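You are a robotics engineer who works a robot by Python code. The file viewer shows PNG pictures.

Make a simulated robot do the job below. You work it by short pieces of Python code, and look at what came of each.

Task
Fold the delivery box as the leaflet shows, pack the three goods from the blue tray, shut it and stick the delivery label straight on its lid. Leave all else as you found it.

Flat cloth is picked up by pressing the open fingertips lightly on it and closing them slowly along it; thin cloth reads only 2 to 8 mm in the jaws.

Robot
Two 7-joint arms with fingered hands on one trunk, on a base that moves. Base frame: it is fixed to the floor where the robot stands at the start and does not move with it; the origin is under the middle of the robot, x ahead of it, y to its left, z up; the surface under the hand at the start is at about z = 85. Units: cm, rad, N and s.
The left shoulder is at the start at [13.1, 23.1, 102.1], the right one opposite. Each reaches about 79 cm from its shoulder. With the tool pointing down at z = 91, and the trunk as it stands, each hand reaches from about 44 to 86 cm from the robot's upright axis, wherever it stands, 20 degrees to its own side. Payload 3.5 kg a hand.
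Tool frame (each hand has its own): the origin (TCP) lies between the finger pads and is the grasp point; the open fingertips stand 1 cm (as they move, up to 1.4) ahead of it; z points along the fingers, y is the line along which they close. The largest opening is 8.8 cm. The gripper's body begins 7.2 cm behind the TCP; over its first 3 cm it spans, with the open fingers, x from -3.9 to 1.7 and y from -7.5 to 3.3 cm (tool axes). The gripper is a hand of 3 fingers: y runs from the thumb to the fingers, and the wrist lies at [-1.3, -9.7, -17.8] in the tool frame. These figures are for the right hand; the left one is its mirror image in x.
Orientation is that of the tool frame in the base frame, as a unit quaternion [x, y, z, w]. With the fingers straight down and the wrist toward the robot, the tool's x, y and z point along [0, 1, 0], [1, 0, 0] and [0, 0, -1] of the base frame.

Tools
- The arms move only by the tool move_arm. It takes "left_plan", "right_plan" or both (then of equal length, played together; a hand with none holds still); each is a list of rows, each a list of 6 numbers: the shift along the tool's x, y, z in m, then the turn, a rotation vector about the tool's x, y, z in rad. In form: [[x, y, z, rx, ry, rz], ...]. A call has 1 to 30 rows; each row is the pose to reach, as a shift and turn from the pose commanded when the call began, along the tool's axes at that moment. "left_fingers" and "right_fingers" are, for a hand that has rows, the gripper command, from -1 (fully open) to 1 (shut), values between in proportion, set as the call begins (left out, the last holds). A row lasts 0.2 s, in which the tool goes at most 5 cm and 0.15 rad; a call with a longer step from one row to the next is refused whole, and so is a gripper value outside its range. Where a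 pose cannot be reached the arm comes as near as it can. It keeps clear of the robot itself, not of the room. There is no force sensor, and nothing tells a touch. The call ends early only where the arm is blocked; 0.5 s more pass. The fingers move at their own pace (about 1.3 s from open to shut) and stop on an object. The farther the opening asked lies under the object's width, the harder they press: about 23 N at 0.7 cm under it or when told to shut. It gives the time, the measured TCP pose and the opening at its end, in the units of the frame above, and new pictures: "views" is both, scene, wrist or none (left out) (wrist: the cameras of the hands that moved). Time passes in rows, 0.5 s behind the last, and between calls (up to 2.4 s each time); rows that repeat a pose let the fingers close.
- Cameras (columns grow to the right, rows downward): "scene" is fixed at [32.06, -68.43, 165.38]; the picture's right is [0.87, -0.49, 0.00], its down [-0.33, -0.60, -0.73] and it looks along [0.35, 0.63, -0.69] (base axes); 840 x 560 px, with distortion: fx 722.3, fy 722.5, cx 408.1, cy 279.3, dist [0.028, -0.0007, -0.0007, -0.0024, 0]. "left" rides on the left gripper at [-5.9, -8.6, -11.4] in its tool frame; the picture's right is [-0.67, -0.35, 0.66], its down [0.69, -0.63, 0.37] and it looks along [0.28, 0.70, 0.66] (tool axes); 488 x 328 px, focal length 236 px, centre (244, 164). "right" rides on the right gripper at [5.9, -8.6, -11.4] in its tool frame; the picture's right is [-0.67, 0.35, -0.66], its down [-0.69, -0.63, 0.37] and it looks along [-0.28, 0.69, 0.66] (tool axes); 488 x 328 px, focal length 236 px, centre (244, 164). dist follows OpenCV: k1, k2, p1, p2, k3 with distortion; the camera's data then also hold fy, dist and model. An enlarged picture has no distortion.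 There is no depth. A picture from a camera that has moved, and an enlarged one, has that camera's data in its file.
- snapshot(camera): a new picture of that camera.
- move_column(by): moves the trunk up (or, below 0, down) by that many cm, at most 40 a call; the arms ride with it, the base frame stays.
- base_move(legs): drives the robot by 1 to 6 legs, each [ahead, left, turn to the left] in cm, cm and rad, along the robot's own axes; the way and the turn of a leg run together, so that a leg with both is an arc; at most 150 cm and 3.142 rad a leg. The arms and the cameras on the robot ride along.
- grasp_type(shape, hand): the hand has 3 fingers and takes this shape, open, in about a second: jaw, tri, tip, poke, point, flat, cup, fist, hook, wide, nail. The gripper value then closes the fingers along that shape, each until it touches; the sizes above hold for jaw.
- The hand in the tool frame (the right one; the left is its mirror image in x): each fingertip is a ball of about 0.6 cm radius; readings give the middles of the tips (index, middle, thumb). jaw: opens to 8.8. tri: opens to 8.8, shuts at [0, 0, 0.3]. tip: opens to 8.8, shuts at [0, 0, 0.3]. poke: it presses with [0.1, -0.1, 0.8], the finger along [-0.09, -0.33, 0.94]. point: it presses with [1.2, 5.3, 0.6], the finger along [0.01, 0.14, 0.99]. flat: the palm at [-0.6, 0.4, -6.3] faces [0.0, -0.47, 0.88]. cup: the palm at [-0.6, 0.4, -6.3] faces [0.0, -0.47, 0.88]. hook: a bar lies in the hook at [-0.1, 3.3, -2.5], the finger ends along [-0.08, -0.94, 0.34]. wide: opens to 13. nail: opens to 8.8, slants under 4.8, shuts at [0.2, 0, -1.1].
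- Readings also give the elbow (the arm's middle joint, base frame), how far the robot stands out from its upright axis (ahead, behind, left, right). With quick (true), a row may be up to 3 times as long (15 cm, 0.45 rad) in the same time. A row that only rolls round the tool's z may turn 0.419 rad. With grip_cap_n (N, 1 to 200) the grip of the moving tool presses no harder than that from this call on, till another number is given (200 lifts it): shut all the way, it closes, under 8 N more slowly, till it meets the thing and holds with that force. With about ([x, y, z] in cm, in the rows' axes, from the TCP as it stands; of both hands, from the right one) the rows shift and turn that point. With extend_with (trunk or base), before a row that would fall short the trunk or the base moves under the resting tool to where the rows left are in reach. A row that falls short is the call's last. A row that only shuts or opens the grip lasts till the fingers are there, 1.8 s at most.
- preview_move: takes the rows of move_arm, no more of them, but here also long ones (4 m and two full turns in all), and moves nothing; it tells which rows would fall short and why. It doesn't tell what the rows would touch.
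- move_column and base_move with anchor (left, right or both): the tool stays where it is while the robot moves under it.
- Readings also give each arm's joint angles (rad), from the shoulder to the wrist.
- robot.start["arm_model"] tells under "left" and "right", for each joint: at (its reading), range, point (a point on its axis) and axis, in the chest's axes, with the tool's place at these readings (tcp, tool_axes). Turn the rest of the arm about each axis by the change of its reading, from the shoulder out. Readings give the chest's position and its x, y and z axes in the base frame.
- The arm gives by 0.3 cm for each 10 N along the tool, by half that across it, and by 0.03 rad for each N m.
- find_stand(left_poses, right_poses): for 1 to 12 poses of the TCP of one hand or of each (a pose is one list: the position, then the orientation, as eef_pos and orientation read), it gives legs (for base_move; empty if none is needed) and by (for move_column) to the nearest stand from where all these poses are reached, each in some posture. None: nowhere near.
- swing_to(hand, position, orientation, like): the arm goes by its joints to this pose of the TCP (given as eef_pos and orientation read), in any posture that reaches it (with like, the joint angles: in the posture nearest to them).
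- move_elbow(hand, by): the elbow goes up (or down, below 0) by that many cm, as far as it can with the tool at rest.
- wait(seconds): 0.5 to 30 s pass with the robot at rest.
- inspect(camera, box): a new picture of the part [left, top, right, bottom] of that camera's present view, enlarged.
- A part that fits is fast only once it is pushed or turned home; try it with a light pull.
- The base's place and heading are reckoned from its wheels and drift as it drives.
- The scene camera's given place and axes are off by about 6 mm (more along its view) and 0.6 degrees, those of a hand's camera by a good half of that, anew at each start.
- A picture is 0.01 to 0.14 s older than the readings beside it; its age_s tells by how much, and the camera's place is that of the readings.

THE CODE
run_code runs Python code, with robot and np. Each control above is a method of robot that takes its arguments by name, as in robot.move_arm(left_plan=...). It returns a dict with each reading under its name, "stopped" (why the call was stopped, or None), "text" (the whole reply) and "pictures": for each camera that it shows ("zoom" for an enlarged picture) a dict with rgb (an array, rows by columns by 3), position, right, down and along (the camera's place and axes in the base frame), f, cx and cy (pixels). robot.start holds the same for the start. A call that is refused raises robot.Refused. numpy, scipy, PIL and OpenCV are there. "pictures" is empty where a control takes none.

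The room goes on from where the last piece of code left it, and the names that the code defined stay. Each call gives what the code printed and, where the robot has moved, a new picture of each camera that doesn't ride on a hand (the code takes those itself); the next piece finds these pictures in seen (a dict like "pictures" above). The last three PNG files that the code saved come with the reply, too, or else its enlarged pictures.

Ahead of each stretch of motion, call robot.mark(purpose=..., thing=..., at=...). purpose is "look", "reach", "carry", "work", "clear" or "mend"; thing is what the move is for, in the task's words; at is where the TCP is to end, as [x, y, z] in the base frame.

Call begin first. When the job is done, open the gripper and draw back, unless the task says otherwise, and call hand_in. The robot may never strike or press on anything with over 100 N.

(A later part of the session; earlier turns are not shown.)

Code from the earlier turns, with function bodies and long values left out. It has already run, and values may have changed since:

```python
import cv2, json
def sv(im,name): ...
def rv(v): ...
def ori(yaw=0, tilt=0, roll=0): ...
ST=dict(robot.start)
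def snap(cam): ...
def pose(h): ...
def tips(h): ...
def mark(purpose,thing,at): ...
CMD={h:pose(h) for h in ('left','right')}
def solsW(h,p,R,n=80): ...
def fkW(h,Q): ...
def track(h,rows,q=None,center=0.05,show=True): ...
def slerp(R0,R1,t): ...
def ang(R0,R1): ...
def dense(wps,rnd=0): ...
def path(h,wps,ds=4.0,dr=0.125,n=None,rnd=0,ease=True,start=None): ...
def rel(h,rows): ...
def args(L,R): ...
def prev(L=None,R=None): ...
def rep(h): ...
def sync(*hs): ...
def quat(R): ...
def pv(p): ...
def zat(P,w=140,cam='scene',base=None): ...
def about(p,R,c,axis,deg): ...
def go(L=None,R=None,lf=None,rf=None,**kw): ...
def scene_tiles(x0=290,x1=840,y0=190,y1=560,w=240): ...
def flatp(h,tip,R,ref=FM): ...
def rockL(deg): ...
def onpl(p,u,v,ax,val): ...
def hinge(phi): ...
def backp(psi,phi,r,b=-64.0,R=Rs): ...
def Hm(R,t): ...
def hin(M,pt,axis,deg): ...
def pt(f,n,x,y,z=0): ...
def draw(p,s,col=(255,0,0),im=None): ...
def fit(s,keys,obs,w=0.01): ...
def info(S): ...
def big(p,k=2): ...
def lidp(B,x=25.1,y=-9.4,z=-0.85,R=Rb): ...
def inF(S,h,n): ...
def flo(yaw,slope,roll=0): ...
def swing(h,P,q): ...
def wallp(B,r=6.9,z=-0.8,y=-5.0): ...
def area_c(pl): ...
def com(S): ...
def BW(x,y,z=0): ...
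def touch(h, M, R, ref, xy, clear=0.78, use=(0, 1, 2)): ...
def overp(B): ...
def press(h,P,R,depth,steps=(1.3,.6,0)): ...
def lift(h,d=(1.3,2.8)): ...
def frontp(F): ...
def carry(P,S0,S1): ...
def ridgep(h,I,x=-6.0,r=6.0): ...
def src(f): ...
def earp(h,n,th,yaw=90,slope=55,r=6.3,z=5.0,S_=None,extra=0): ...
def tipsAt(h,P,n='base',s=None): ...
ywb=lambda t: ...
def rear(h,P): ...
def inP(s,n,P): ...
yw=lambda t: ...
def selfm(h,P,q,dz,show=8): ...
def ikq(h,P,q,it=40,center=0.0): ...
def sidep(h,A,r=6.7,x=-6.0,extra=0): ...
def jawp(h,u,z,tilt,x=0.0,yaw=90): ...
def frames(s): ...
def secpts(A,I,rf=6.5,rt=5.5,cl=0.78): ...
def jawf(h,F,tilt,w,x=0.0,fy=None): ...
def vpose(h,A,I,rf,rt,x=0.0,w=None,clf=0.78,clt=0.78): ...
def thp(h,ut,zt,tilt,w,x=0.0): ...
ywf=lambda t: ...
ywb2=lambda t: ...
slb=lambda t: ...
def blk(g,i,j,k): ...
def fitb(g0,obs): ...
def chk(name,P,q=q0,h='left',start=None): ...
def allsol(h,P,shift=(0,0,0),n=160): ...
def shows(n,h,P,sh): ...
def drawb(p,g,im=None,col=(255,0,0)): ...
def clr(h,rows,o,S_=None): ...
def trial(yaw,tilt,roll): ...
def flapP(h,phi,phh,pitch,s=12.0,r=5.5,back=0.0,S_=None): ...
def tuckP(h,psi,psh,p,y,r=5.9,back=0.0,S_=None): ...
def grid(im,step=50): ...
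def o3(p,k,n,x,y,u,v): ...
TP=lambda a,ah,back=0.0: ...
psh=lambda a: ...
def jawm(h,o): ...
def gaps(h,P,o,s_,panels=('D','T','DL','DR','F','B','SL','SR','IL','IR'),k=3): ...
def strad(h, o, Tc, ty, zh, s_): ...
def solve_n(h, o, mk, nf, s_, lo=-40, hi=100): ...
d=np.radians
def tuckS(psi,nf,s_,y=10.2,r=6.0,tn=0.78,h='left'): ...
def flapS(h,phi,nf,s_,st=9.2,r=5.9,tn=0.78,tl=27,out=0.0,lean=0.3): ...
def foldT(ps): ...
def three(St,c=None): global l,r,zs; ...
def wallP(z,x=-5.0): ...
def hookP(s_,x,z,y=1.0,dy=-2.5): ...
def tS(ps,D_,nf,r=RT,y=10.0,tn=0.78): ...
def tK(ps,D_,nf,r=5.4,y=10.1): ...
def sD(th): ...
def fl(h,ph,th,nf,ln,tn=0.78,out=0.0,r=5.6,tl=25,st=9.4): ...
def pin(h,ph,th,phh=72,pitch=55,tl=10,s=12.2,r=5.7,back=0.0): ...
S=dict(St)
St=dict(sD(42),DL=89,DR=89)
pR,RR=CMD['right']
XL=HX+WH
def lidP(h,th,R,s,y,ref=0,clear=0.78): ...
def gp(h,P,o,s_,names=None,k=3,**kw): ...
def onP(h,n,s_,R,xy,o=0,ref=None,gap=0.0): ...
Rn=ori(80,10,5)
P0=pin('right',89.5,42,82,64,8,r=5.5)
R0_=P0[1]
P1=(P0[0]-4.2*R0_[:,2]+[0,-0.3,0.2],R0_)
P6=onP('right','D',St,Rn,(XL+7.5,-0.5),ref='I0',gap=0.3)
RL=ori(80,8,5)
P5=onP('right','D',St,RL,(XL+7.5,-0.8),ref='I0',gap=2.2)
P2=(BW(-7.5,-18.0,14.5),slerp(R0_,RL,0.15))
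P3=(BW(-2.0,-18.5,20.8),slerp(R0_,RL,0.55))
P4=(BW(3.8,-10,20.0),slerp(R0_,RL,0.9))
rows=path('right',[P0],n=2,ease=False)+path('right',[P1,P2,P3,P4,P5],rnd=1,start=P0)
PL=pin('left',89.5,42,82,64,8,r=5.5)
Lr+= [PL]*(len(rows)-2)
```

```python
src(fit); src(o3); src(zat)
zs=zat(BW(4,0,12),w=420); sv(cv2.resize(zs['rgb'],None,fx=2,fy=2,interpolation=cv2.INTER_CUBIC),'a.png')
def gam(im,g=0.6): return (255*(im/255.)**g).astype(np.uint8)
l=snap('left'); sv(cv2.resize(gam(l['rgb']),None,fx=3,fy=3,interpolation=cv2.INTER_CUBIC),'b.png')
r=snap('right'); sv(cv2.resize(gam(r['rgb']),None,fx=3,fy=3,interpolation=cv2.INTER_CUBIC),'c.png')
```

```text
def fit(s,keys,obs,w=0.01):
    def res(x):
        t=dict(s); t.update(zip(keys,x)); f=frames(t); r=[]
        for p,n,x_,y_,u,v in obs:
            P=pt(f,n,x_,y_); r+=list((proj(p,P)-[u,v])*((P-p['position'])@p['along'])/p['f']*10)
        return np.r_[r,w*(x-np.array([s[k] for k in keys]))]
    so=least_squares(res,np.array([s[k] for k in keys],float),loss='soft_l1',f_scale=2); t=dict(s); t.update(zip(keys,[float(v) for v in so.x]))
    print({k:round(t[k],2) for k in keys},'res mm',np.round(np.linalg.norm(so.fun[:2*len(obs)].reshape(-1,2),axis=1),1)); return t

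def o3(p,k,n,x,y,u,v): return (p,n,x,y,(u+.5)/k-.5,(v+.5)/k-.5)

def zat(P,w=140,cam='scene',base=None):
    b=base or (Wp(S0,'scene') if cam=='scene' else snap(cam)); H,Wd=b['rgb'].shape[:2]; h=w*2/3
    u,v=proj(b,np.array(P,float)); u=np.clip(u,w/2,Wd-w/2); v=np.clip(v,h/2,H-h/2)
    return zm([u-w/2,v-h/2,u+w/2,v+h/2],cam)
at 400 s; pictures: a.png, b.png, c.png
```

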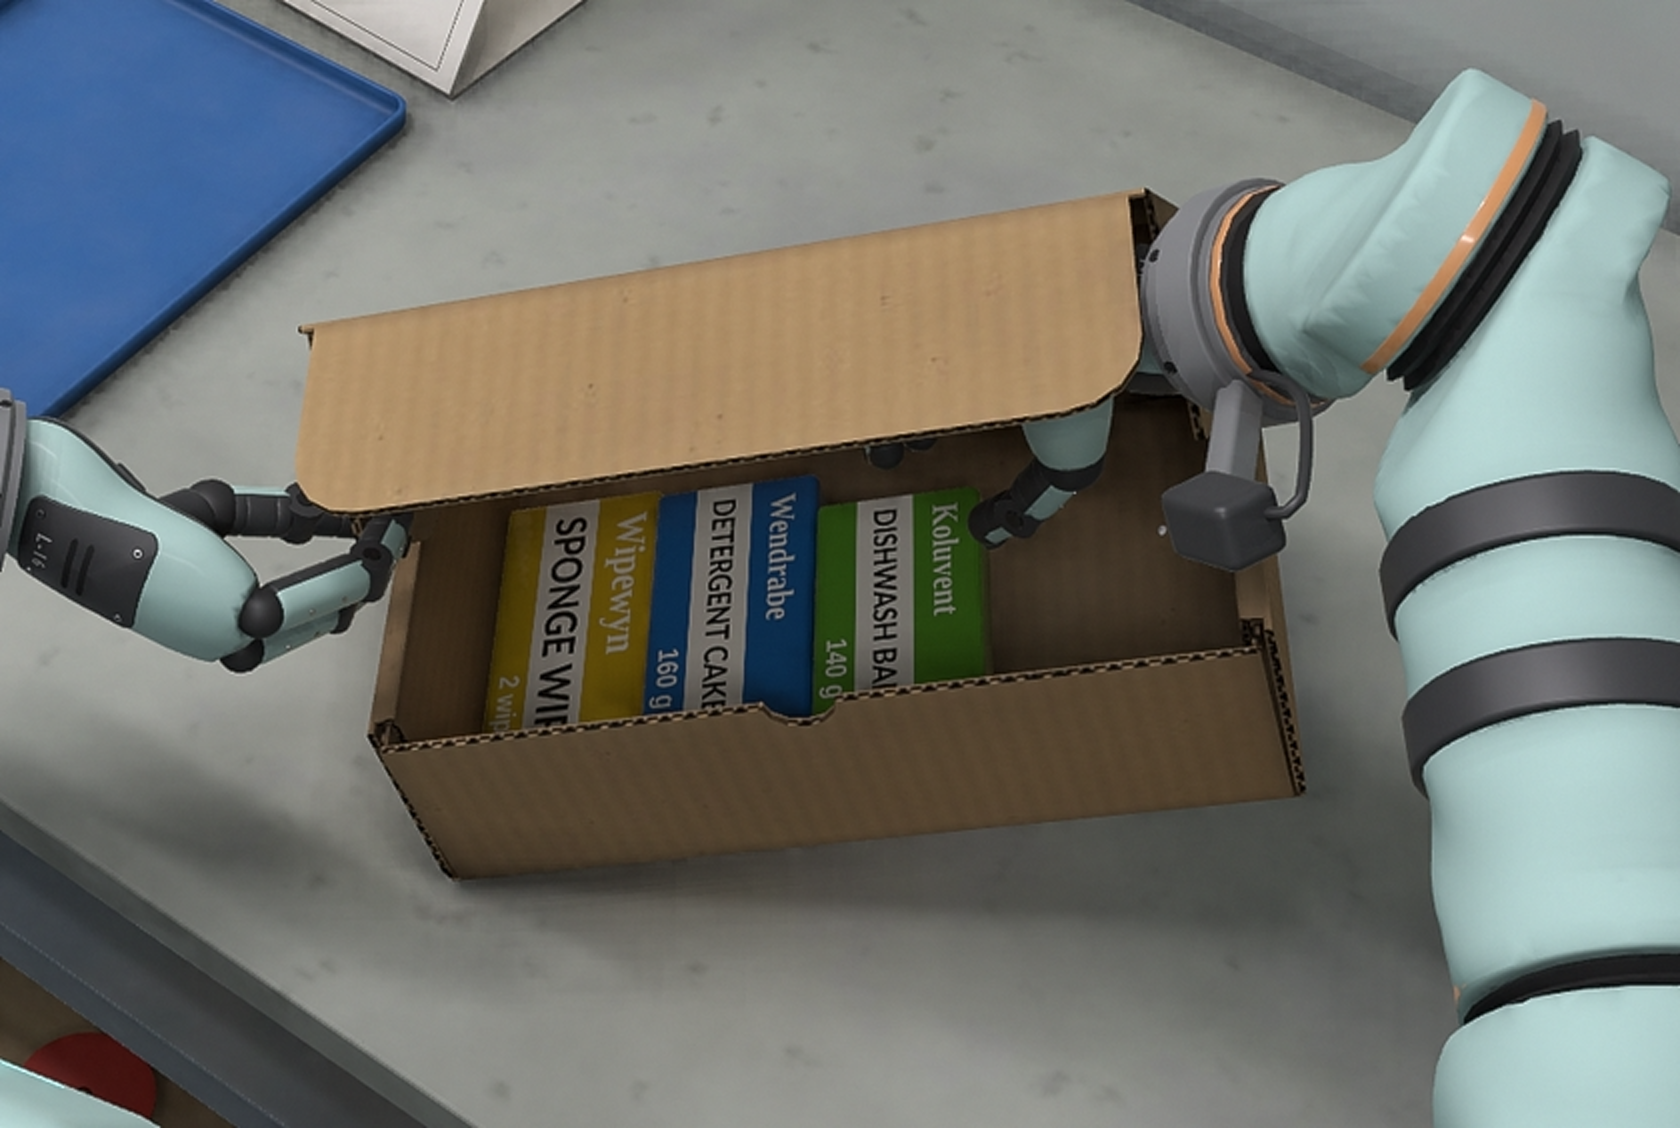

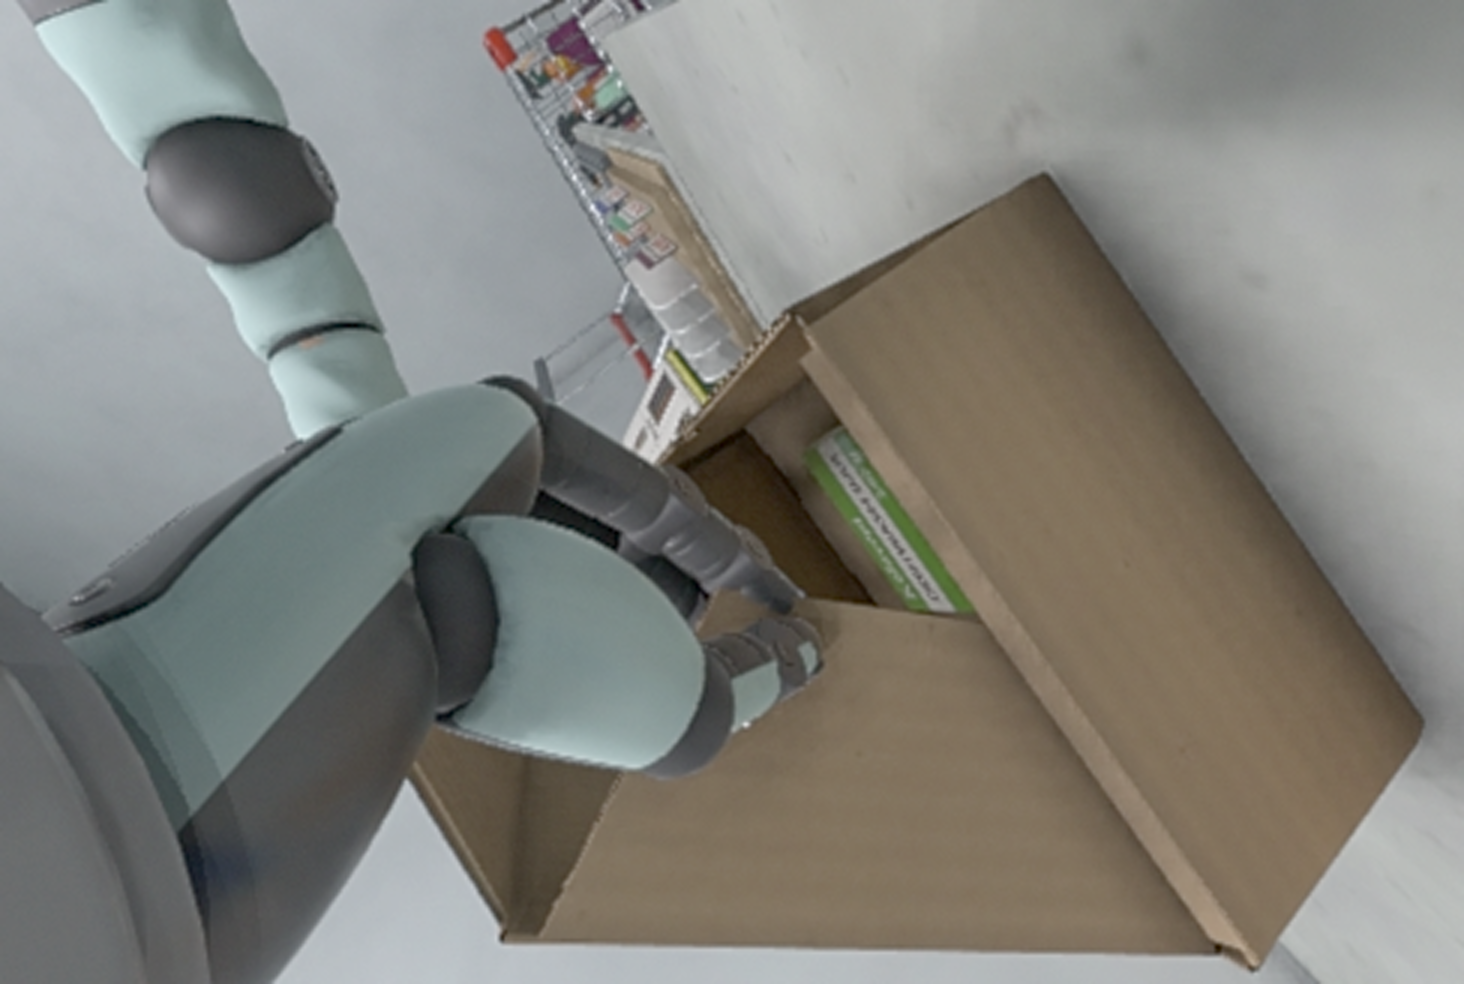

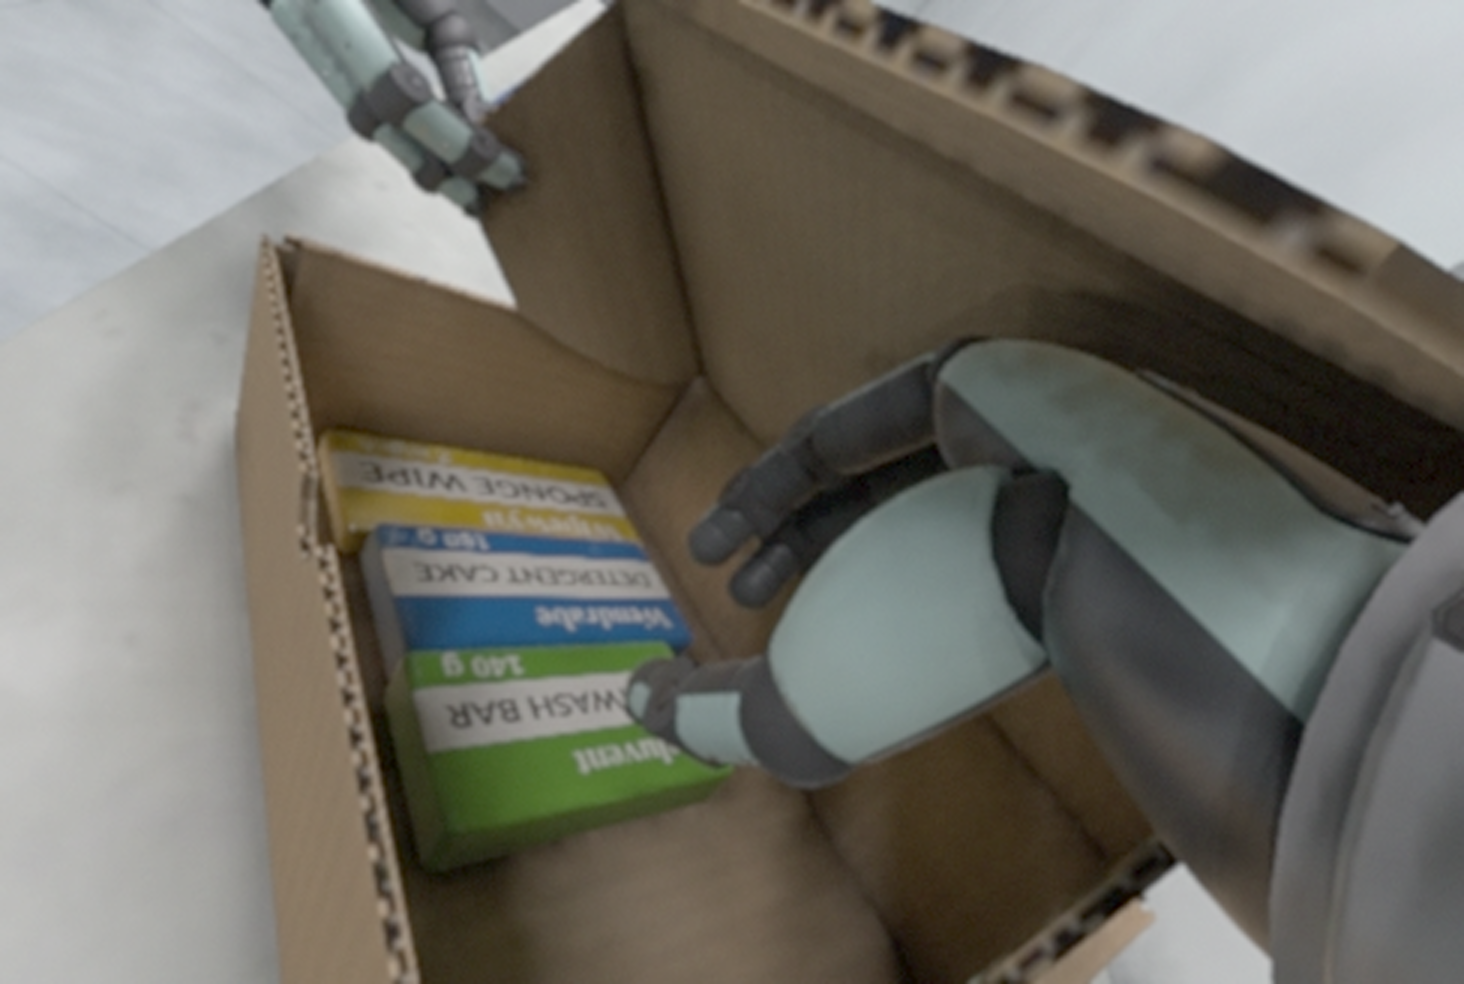

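```python
obs=[o3(zs,2,'SL',-8.8,21.65,372,738),o3(zs,2,'SL',-8.8,13.6,450,877),o3(zs,2,'SR',-8.8,-21.65,1277,632),o3(zs,2,'SR',-8.8,-13.6,1304,793),
o3(zs,2,'F',-16.57,13.35,385,748),o3(zs,2,'F',-16.57,-13.35,1262,648),o3(zs,2,'D',33.47,12.55,300,327),o3(zs,2,'D',33.47,-12.55,1146,189),
o3(zs,2,'T',40.55,10,355,512),o3(zs,2,'T',40.55,-10,1070,413),
o3(l,3,'SL',-8.8,13.6,1045,173),o3(l,3,'SL',8.8,13.6,1422,725),o3(l,3,'SL',-8.8,21.65,803,320),o3(l,3,'SL',8.8,21.65,1257,968),o3(l,3,'D',33.47,12.55,503,938),
o3(r,3,'F',-16.57,13.35,268,238),o3(r,3,'D',16.57,12.55,700,375),o3(r,3,'DL',30.3,19.55,478,212)]
S_before=dict(S)
Sh=fit(dict(St,yaw=25,roll=-20,z=90,a=57,b=-47),['a','b','z','yaw','pitch','roll','D','T','B','F','DL'],obs)
f=frames(Sh)
print('theta',180-Sh['B']-Sh['D'])
for x in(-8.8,8.8):
    for y in(13.6,-13.6): print(x,y,np.round(pt(f,'base',x,y,-0.17),1))
print(gaps('right',pose('right'),2.6,Sh,k=10))
print('L tips in DL',[inP(Sh,'DL',t).tolist() for t in tips('left')])
print('R tips in base',[inP(Sh,'base',t).tolist() for t in tips('right')])
sv(cv2.resize(draw(zs,Sh),None,fx=2,fy=2,interpolation=cv2.INTER_CUBIC),'a.png')
sv(cv2.resize(gam(draw(l,Sh)),None,fx=2,fy=2,interpolation=cv2.INTER_CUBIC),'b.png')
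sv(cv2.resize(gam(draw(r,Sh)),None,fx=2,fy=2,interpolation=cv2.INTER_CUBIC),'c.png')
```

```text
{'a': 60.49, 'b': -49.47, 'z': 89.52, 'yaw': 31.02, 'pitch': -0.4, 'roll': -18.98, 'D': 47.67, 'T': 51.39, 'B': 87.13, 'F': 86.79, 'DL': 113.76} res mm [0.4 4.2 2.4 2.4 1.5 0.8 2.4 1.2 0.7 1.  1.3 2.2 3.1 0.5 0.7 0.5 4.2 9.4]
theta 45.199486769853614
-8.8 13.6 [ 46.3 -43.   85. ]
-8.8 -13.6 [ 59.6 -65.1  93.8]
8.8 13.6 [ 61.4 -34.   84.9]
8.8 -13.6 [ 74.7 -56.   93.7]
[(-1.1, 'T', 'flange'), (-0.3, 'DR', 'flange'), (0.7, 'D', 'palm'), (0.9, 'T', 'palm'), (1.1, 'D', 'flange'), (1.2, 'DR', 'palm'), (1.5, 'DR', 'T3'), (1.6, 'D', 'M3'), (1.9, 'D', 'M2h'), (2.2, 'D', 'M2')]
L tips in DL [[28.8, 18.9, -2.5], [29.3, 17.7, -1.6], [28.8, 17.7, -3.0]]
R tips in base [[-2.3, -3.2, 10.5], [-1.4, -4.1, 10.1], [-4.4, -6.0, 9.0]]
at 400 s; pictures: a.png, b.png, c.png
```

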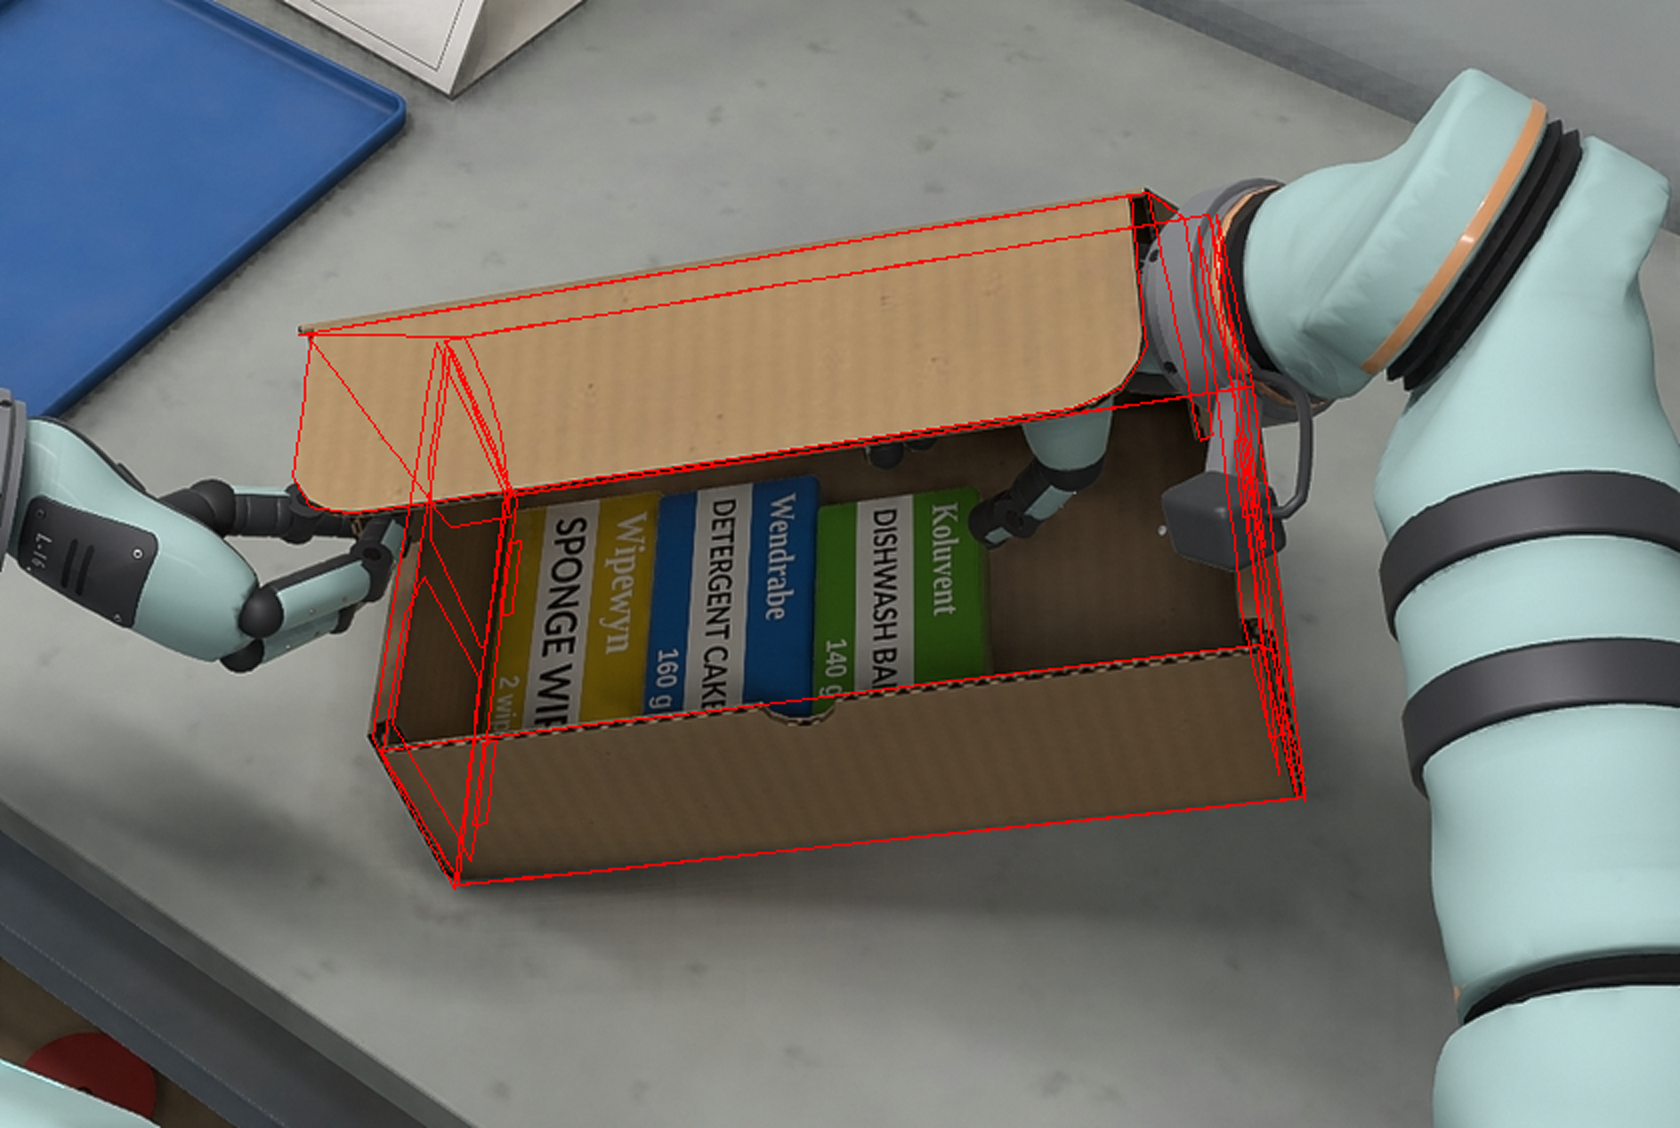

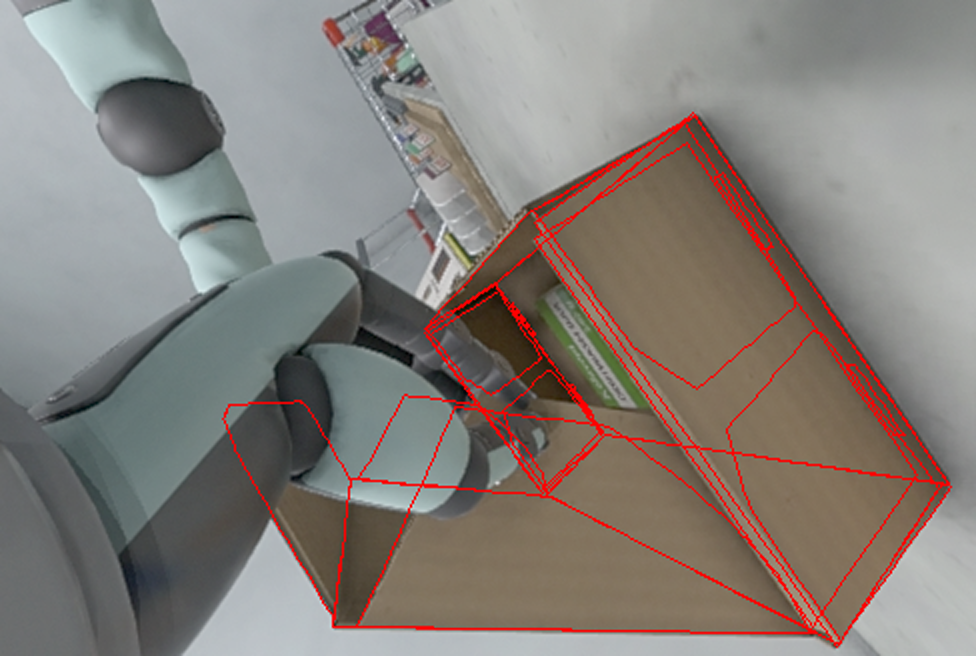

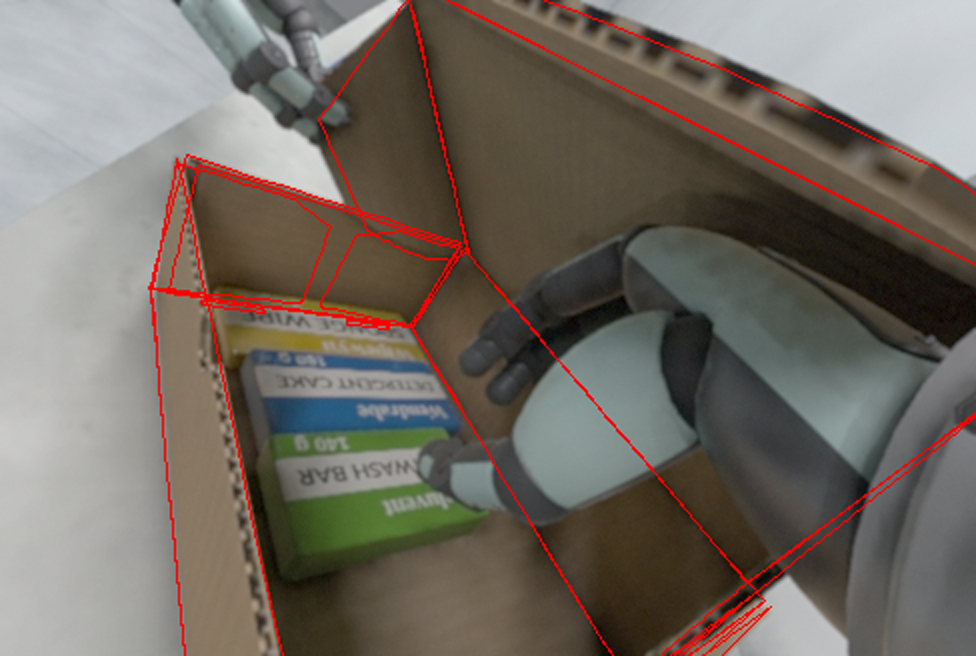

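```python
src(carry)
Sh['DL']=90; Sh['DR']=89
print('L tips in DL',[inP(Sh,'DL',t).tolist() for t in tips('left')])
Mh=frames(Sh)['base']; E0=pt(frames(Sh),'base',0,13.6,-0.17); print(E0)
def stt(yaw,roll,E,pitch=0):
    s=dict(Sh,yaw=yaw,roll=roll,pitch=pitch,a=0,b=0,z=0); e=pt(frames(s),'base',0,13.6,-0.17)
    s['a'],s['b'],s['z']=np.array(E)-e; return s
E1=np.array([53.2,-38.3,E0[2]])
def sq(t): 
    ty=np.clip(t*1.15,0,1)
    return stt(Sh['yaw']*(1-ty),Sh['roll']*(1-t),E0+(E1-E0)*ty,Sh['pitch']*(1-t))
ts=np.linspace(0,1,17)[1:]
Lh,Rh=CMD['left'],CMD['right']
Lr=[carry(Lh,Sh,sq(t)) for t in ts]; Rr=[carry(Rh,Sh,sq(t)) for t in ts]
print(np.round(Lr[-1][0],1),np.round(Lr[-1][1],2)); print(np.round(Rr[-1][0],1),np.round(Rr[-1][1],2))
o=track('left',Lr,show=3); o=track('right',Rr,show=3)
for h,P in(('left',Lr[-1]),('right',Rr[-1])):
    print(h,[(nm,np.round(P[0]+P[1]@c,1).tolist()) for nm,c,r_ in jawm(h,0)[3] if nm in('cam','wrist','flange')])
```

```text
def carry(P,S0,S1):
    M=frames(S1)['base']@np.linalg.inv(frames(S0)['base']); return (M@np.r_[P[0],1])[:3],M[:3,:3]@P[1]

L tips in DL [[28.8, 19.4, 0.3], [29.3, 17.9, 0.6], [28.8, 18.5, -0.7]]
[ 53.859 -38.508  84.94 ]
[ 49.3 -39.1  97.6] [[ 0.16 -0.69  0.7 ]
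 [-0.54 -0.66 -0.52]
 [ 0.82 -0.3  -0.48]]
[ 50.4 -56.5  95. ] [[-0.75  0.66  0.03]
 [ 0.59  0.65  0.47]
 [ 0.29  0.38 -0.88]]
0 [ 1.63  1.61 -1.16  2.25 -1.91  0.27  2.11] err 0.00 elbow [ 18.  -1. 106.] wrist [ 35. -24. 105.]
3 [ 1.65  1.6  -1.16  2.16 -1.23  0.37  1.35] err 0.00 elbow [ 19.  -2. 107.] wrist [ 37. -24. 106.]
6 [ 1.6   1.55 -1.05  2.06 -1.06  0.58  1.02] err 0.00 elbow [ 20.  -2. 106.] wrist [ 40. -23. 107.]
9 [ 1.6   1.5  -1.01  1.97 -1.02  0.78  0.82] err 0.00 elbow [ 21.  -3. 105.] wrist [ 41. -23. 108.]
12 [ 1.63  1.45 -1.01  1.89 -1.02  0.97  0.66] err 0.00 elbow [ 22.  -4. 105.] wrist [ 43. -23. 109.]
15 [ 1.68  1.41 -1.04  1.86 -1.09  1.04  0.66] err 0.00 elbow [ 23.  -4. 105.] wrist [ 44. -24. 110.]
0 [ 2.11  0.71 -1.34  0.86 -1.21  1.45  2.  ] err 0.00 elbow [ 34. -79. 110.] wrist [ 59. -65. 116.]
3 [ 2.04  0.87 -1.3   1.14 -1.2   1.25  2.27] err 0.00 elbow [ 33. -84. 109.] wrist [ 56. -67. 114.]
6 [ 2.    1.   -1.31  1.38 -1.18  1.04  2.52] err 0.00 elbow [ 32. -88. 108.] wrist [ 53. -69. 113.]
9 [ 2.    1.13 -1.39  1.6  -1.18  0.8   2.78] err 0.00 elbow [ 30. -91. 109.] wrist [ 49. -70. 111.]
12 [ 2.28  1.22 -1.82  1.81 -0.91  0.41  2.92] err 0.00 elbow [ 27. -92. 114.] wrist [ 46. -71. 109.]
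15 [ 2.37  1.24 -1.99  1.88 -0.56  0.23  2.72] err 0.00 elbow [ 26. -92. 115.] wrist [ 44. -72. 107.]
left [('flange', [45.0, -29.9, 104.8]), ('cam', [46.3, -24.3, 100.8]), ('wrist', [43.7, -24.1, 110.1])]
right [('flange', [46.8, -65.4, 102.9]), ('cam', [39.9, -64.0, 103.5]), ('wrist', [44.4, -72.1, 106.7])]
at 400 s; pictures: none, as the robot has not moved
```

```python
FLG=np.array([-0.3,-5.2,-11.3])
def Rpose(t):
    p,R=carry(Rh,Sh,sq(t)); c=p+R@FLG; R2=rv([0,0,d(18)*t])@R
    return c-R2@FLG,R2
for t in (0,.25,.5,.75,1): print(t,np.round(Rpose(t)[0],1),gaps('right',Rpose(t),2.6,sq(t),k=5))
o=track('right',[Rpose(t) for t in ts],show=5)
u=np.linspace(0,1,11)[1:]; t1=0.55*(0.5-0.5*np.cos(np.pi*u))
Lr=[carry(Lh,Sh,sq(t)) for t in t1]; Rr=[Rpose(t) for t in t1]
mark('mend','delivery box: set it down and square again',Rpose(1)[0])
go(L=Lr,R=Rr)
three(sq(0.55))
```

```text
0 [ 58.7 -51.9 100.4] [(-1.4, 'T', 'flange'), (-0.6, 'DR', 'flange'), (0.4, 'D', 'palm'), (0.6, 'D', 'flange'), (0.8, 'T', 'palm')]
0.25 [ 56.3 -53.5  99.2] [(-1.4, 'T', 'flange'), (-0.6, 'DR', 'flange'), (0.6, 'D', 'flange'), (0.6, 'D', 'palm'), (0.7, 'T', 'palm')]
0.5 [ 53.2 -54.7  97.9] [(-1.4, 'T', 'flange'), (-0.6, 'DR', 'flange'), (0.6, 'D', 'flange'), (0.7, 'T', 'palm'), (0.8, 'D', 'palm')]
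0.75 [ 49.7 -55.4  96.5] [(-1.4, 'T', 'flange'), (-0.6, 'DR', 'flange'), (0.6, 'D', 'flange'), (0.7, 'T', 'palm'), (1.1, 'D', 'palm')]
1 [ 47.5 -55.9  95. ] [(-1.4, 'T', 'flange'), (-0.6, 'DR', 'flange'), (0.6, 'D', 'flange'), (0.7, 'T', 'palm'), (1.5, 'D', 'palm')]
0 [ 2.11  0.71 -1.34  0.85 -1.2   1.47  1.97] err 0.00 elbow [ 34. -79. 110.] wrist [ 59. -65. 116.]
5 [ 1.99  0.93 -1.27  1.26 -1.15  1.21  2.27] err 0.00 elbow [ 33. -86. 108.] wrist [ 55. -68. 113.]
10 [ 1.92  1.13 -1.29  1.6  -1.07  0.92  2.52] err 0.00 elbow [ 30. -92. 107.] wrist [ 50. -71. 110.]
15 [ 1.89  1.24 -1.36  1.79 -0.88  0.71  2.52] err 0.00 elbow [ 28. -94. 107.] wrist [ 47. -72. 107.]
left tcp [ 49.41 -37.85  97.62] off [-0.04  0.23  0.07] rot [0.2 0.1 0.8] w 0.02 q [ 1.65  1.54 -1.11  2.03 -0.98  0.65  0.88] elbow [ 20.  -2. 107.]
   tips [[49.12, -38.57, 96.77], [49.82, -38.43, 98.4], [49.59, -37.38, 97.22]] tool [[-0.56, 0.92, 0.42], [1.02, 0.1, 0.27], [-0.49, -0.4, 0.11]]
right tcp [ 52.61 -54.86  97.55] off [ 0.06  0.05 -0.09] rot [ 0.6  0.1 -0.2] w 2.61 q [ 1.9   1.05 -1.24  1.48 -1.13  1.04  2.43] elbow [ 31. -89. 107.]
   tips [[52.75, -52.96, 97.92], [54.09, -53.27, 97.58], [51.92, -56.5, 96.9]] tool [[0.54, 1.84, 0.28], [-0.87, 1.96, 0.36], [-0.01, -1.89, 0.12]]
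at 403 s; pictures: scene, a.png, b.png, c.png
```

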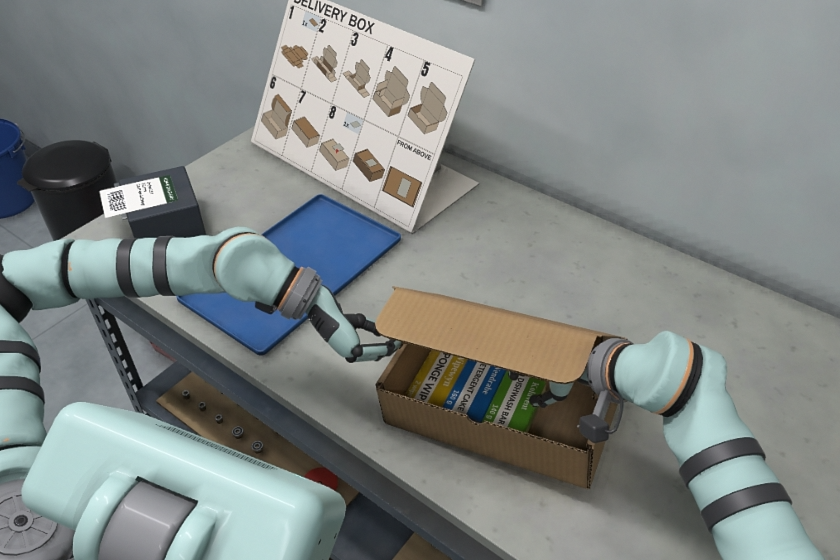

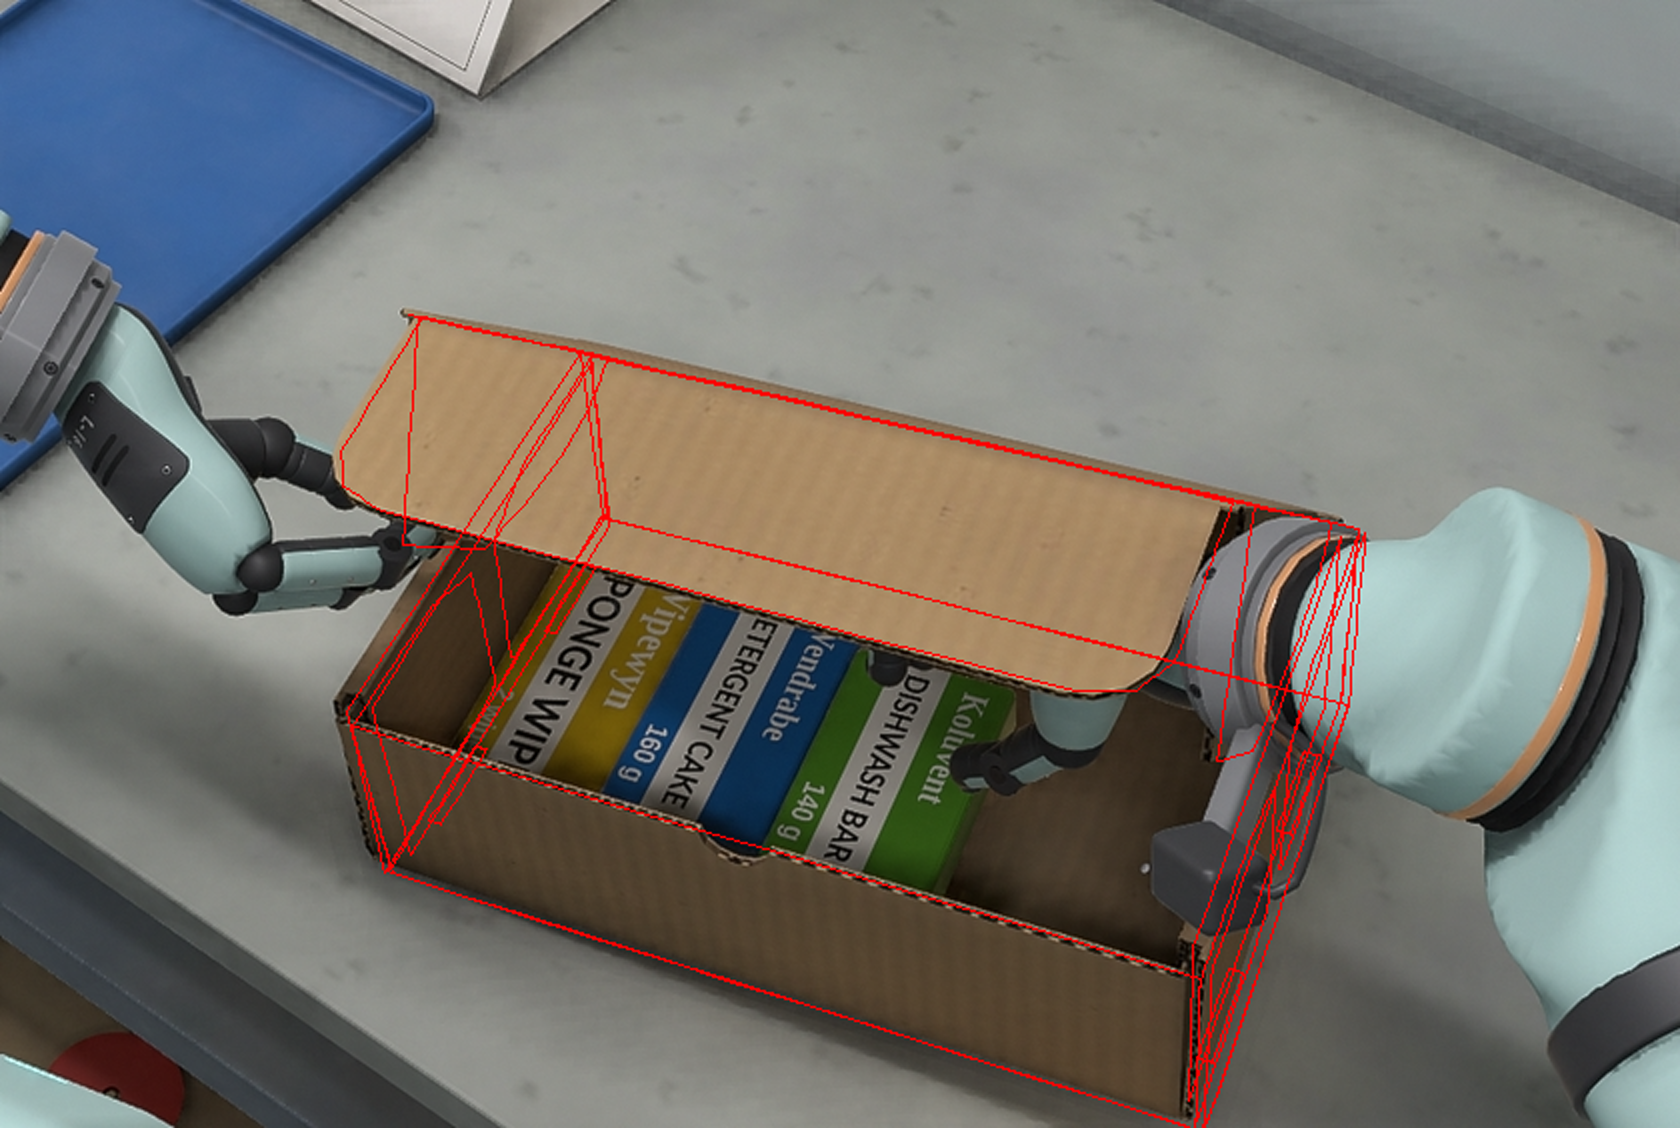

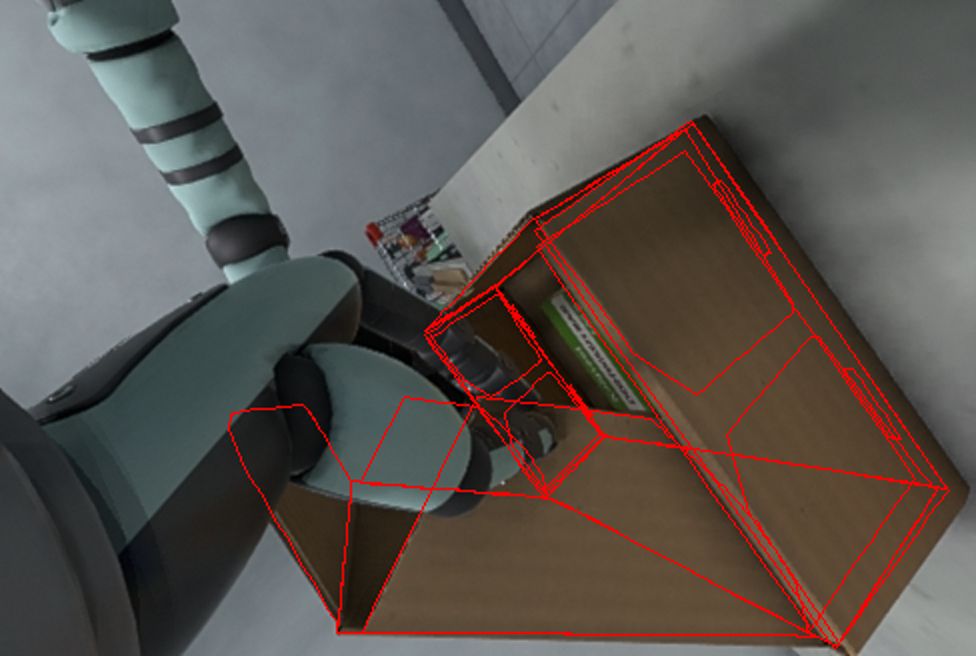

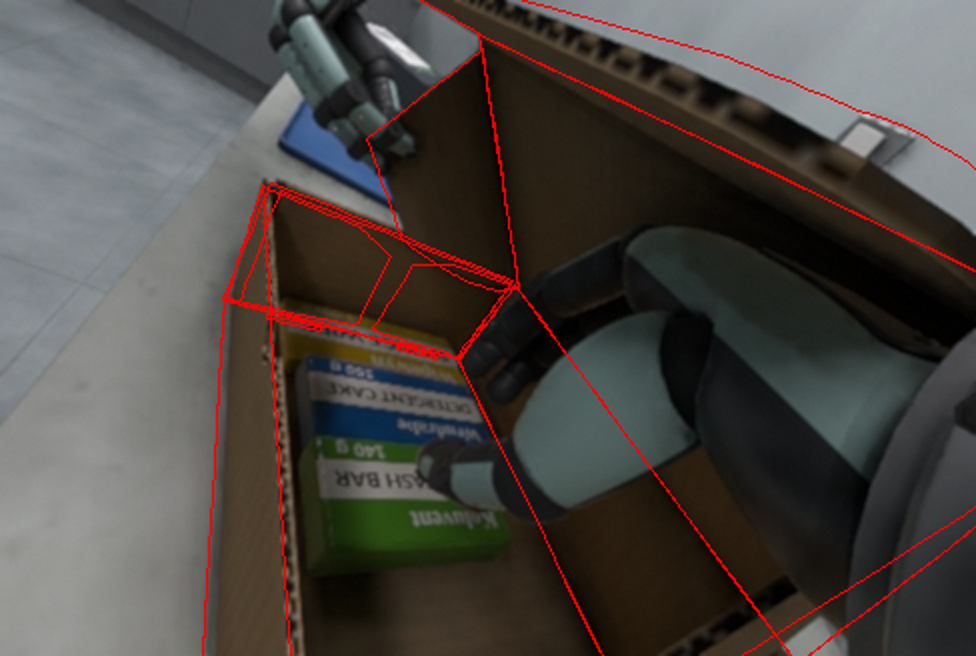

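```python
u=np.linspace(0,1,10)[1:]; t2=0.55+0.45*(0.5-0.5*np.cos(np.pi*u))
Lr=[carry(Lh,Sh,sq(t)) for t in t2]; Rr=[(Rpose(t)[0]+np.array([0,-0.3,-0.2])*(t-0.55)/0.45,Rpose(t)[1]) for t in t2]
go(L=Lr,R=Rr)
three(sq(1))
```

```text
left tcp [ 49.19 -38.94  97.58] off [-0.11  0.16  0.02] rot [-0.2 -0.1  0.6] w 0.01 q [ 1.72  1.44 -1.12  1.89 -1.04  0.99  0.65] elbow [ 23.  -4. 107.]
   tips [[48.75, -39.55, 96.76], [49.45, -39.82, 98.15], [49.46, -38.46, 97.24]] tool [[-0.42, 0.95, 0.4], [0.99, 0.24, 0.37], [-0.49, -0.4, 0.11]]
right tcp [ 47.24 -56.1   94.89] off [-0.21  0.06  0.06] rot [-0.3 -0.  -0.4] w 2.61 q [ 1.73  1.23 -1.18  1.81 -1.07  0.77  2.62] elbow [ 28. -95. 105.]
   tips [[47.52, -54.28, 95.48], [48.82, -54.62, 95.05], [46.42, -57.61, 94.08]] tool [[0.54, 1.84, 0.28], [-0.87, 1.96, 0.36], [-0.01, -1.89, 0.12]]
at 405 s; pictures: scene, a.png, b.png, c.png
```

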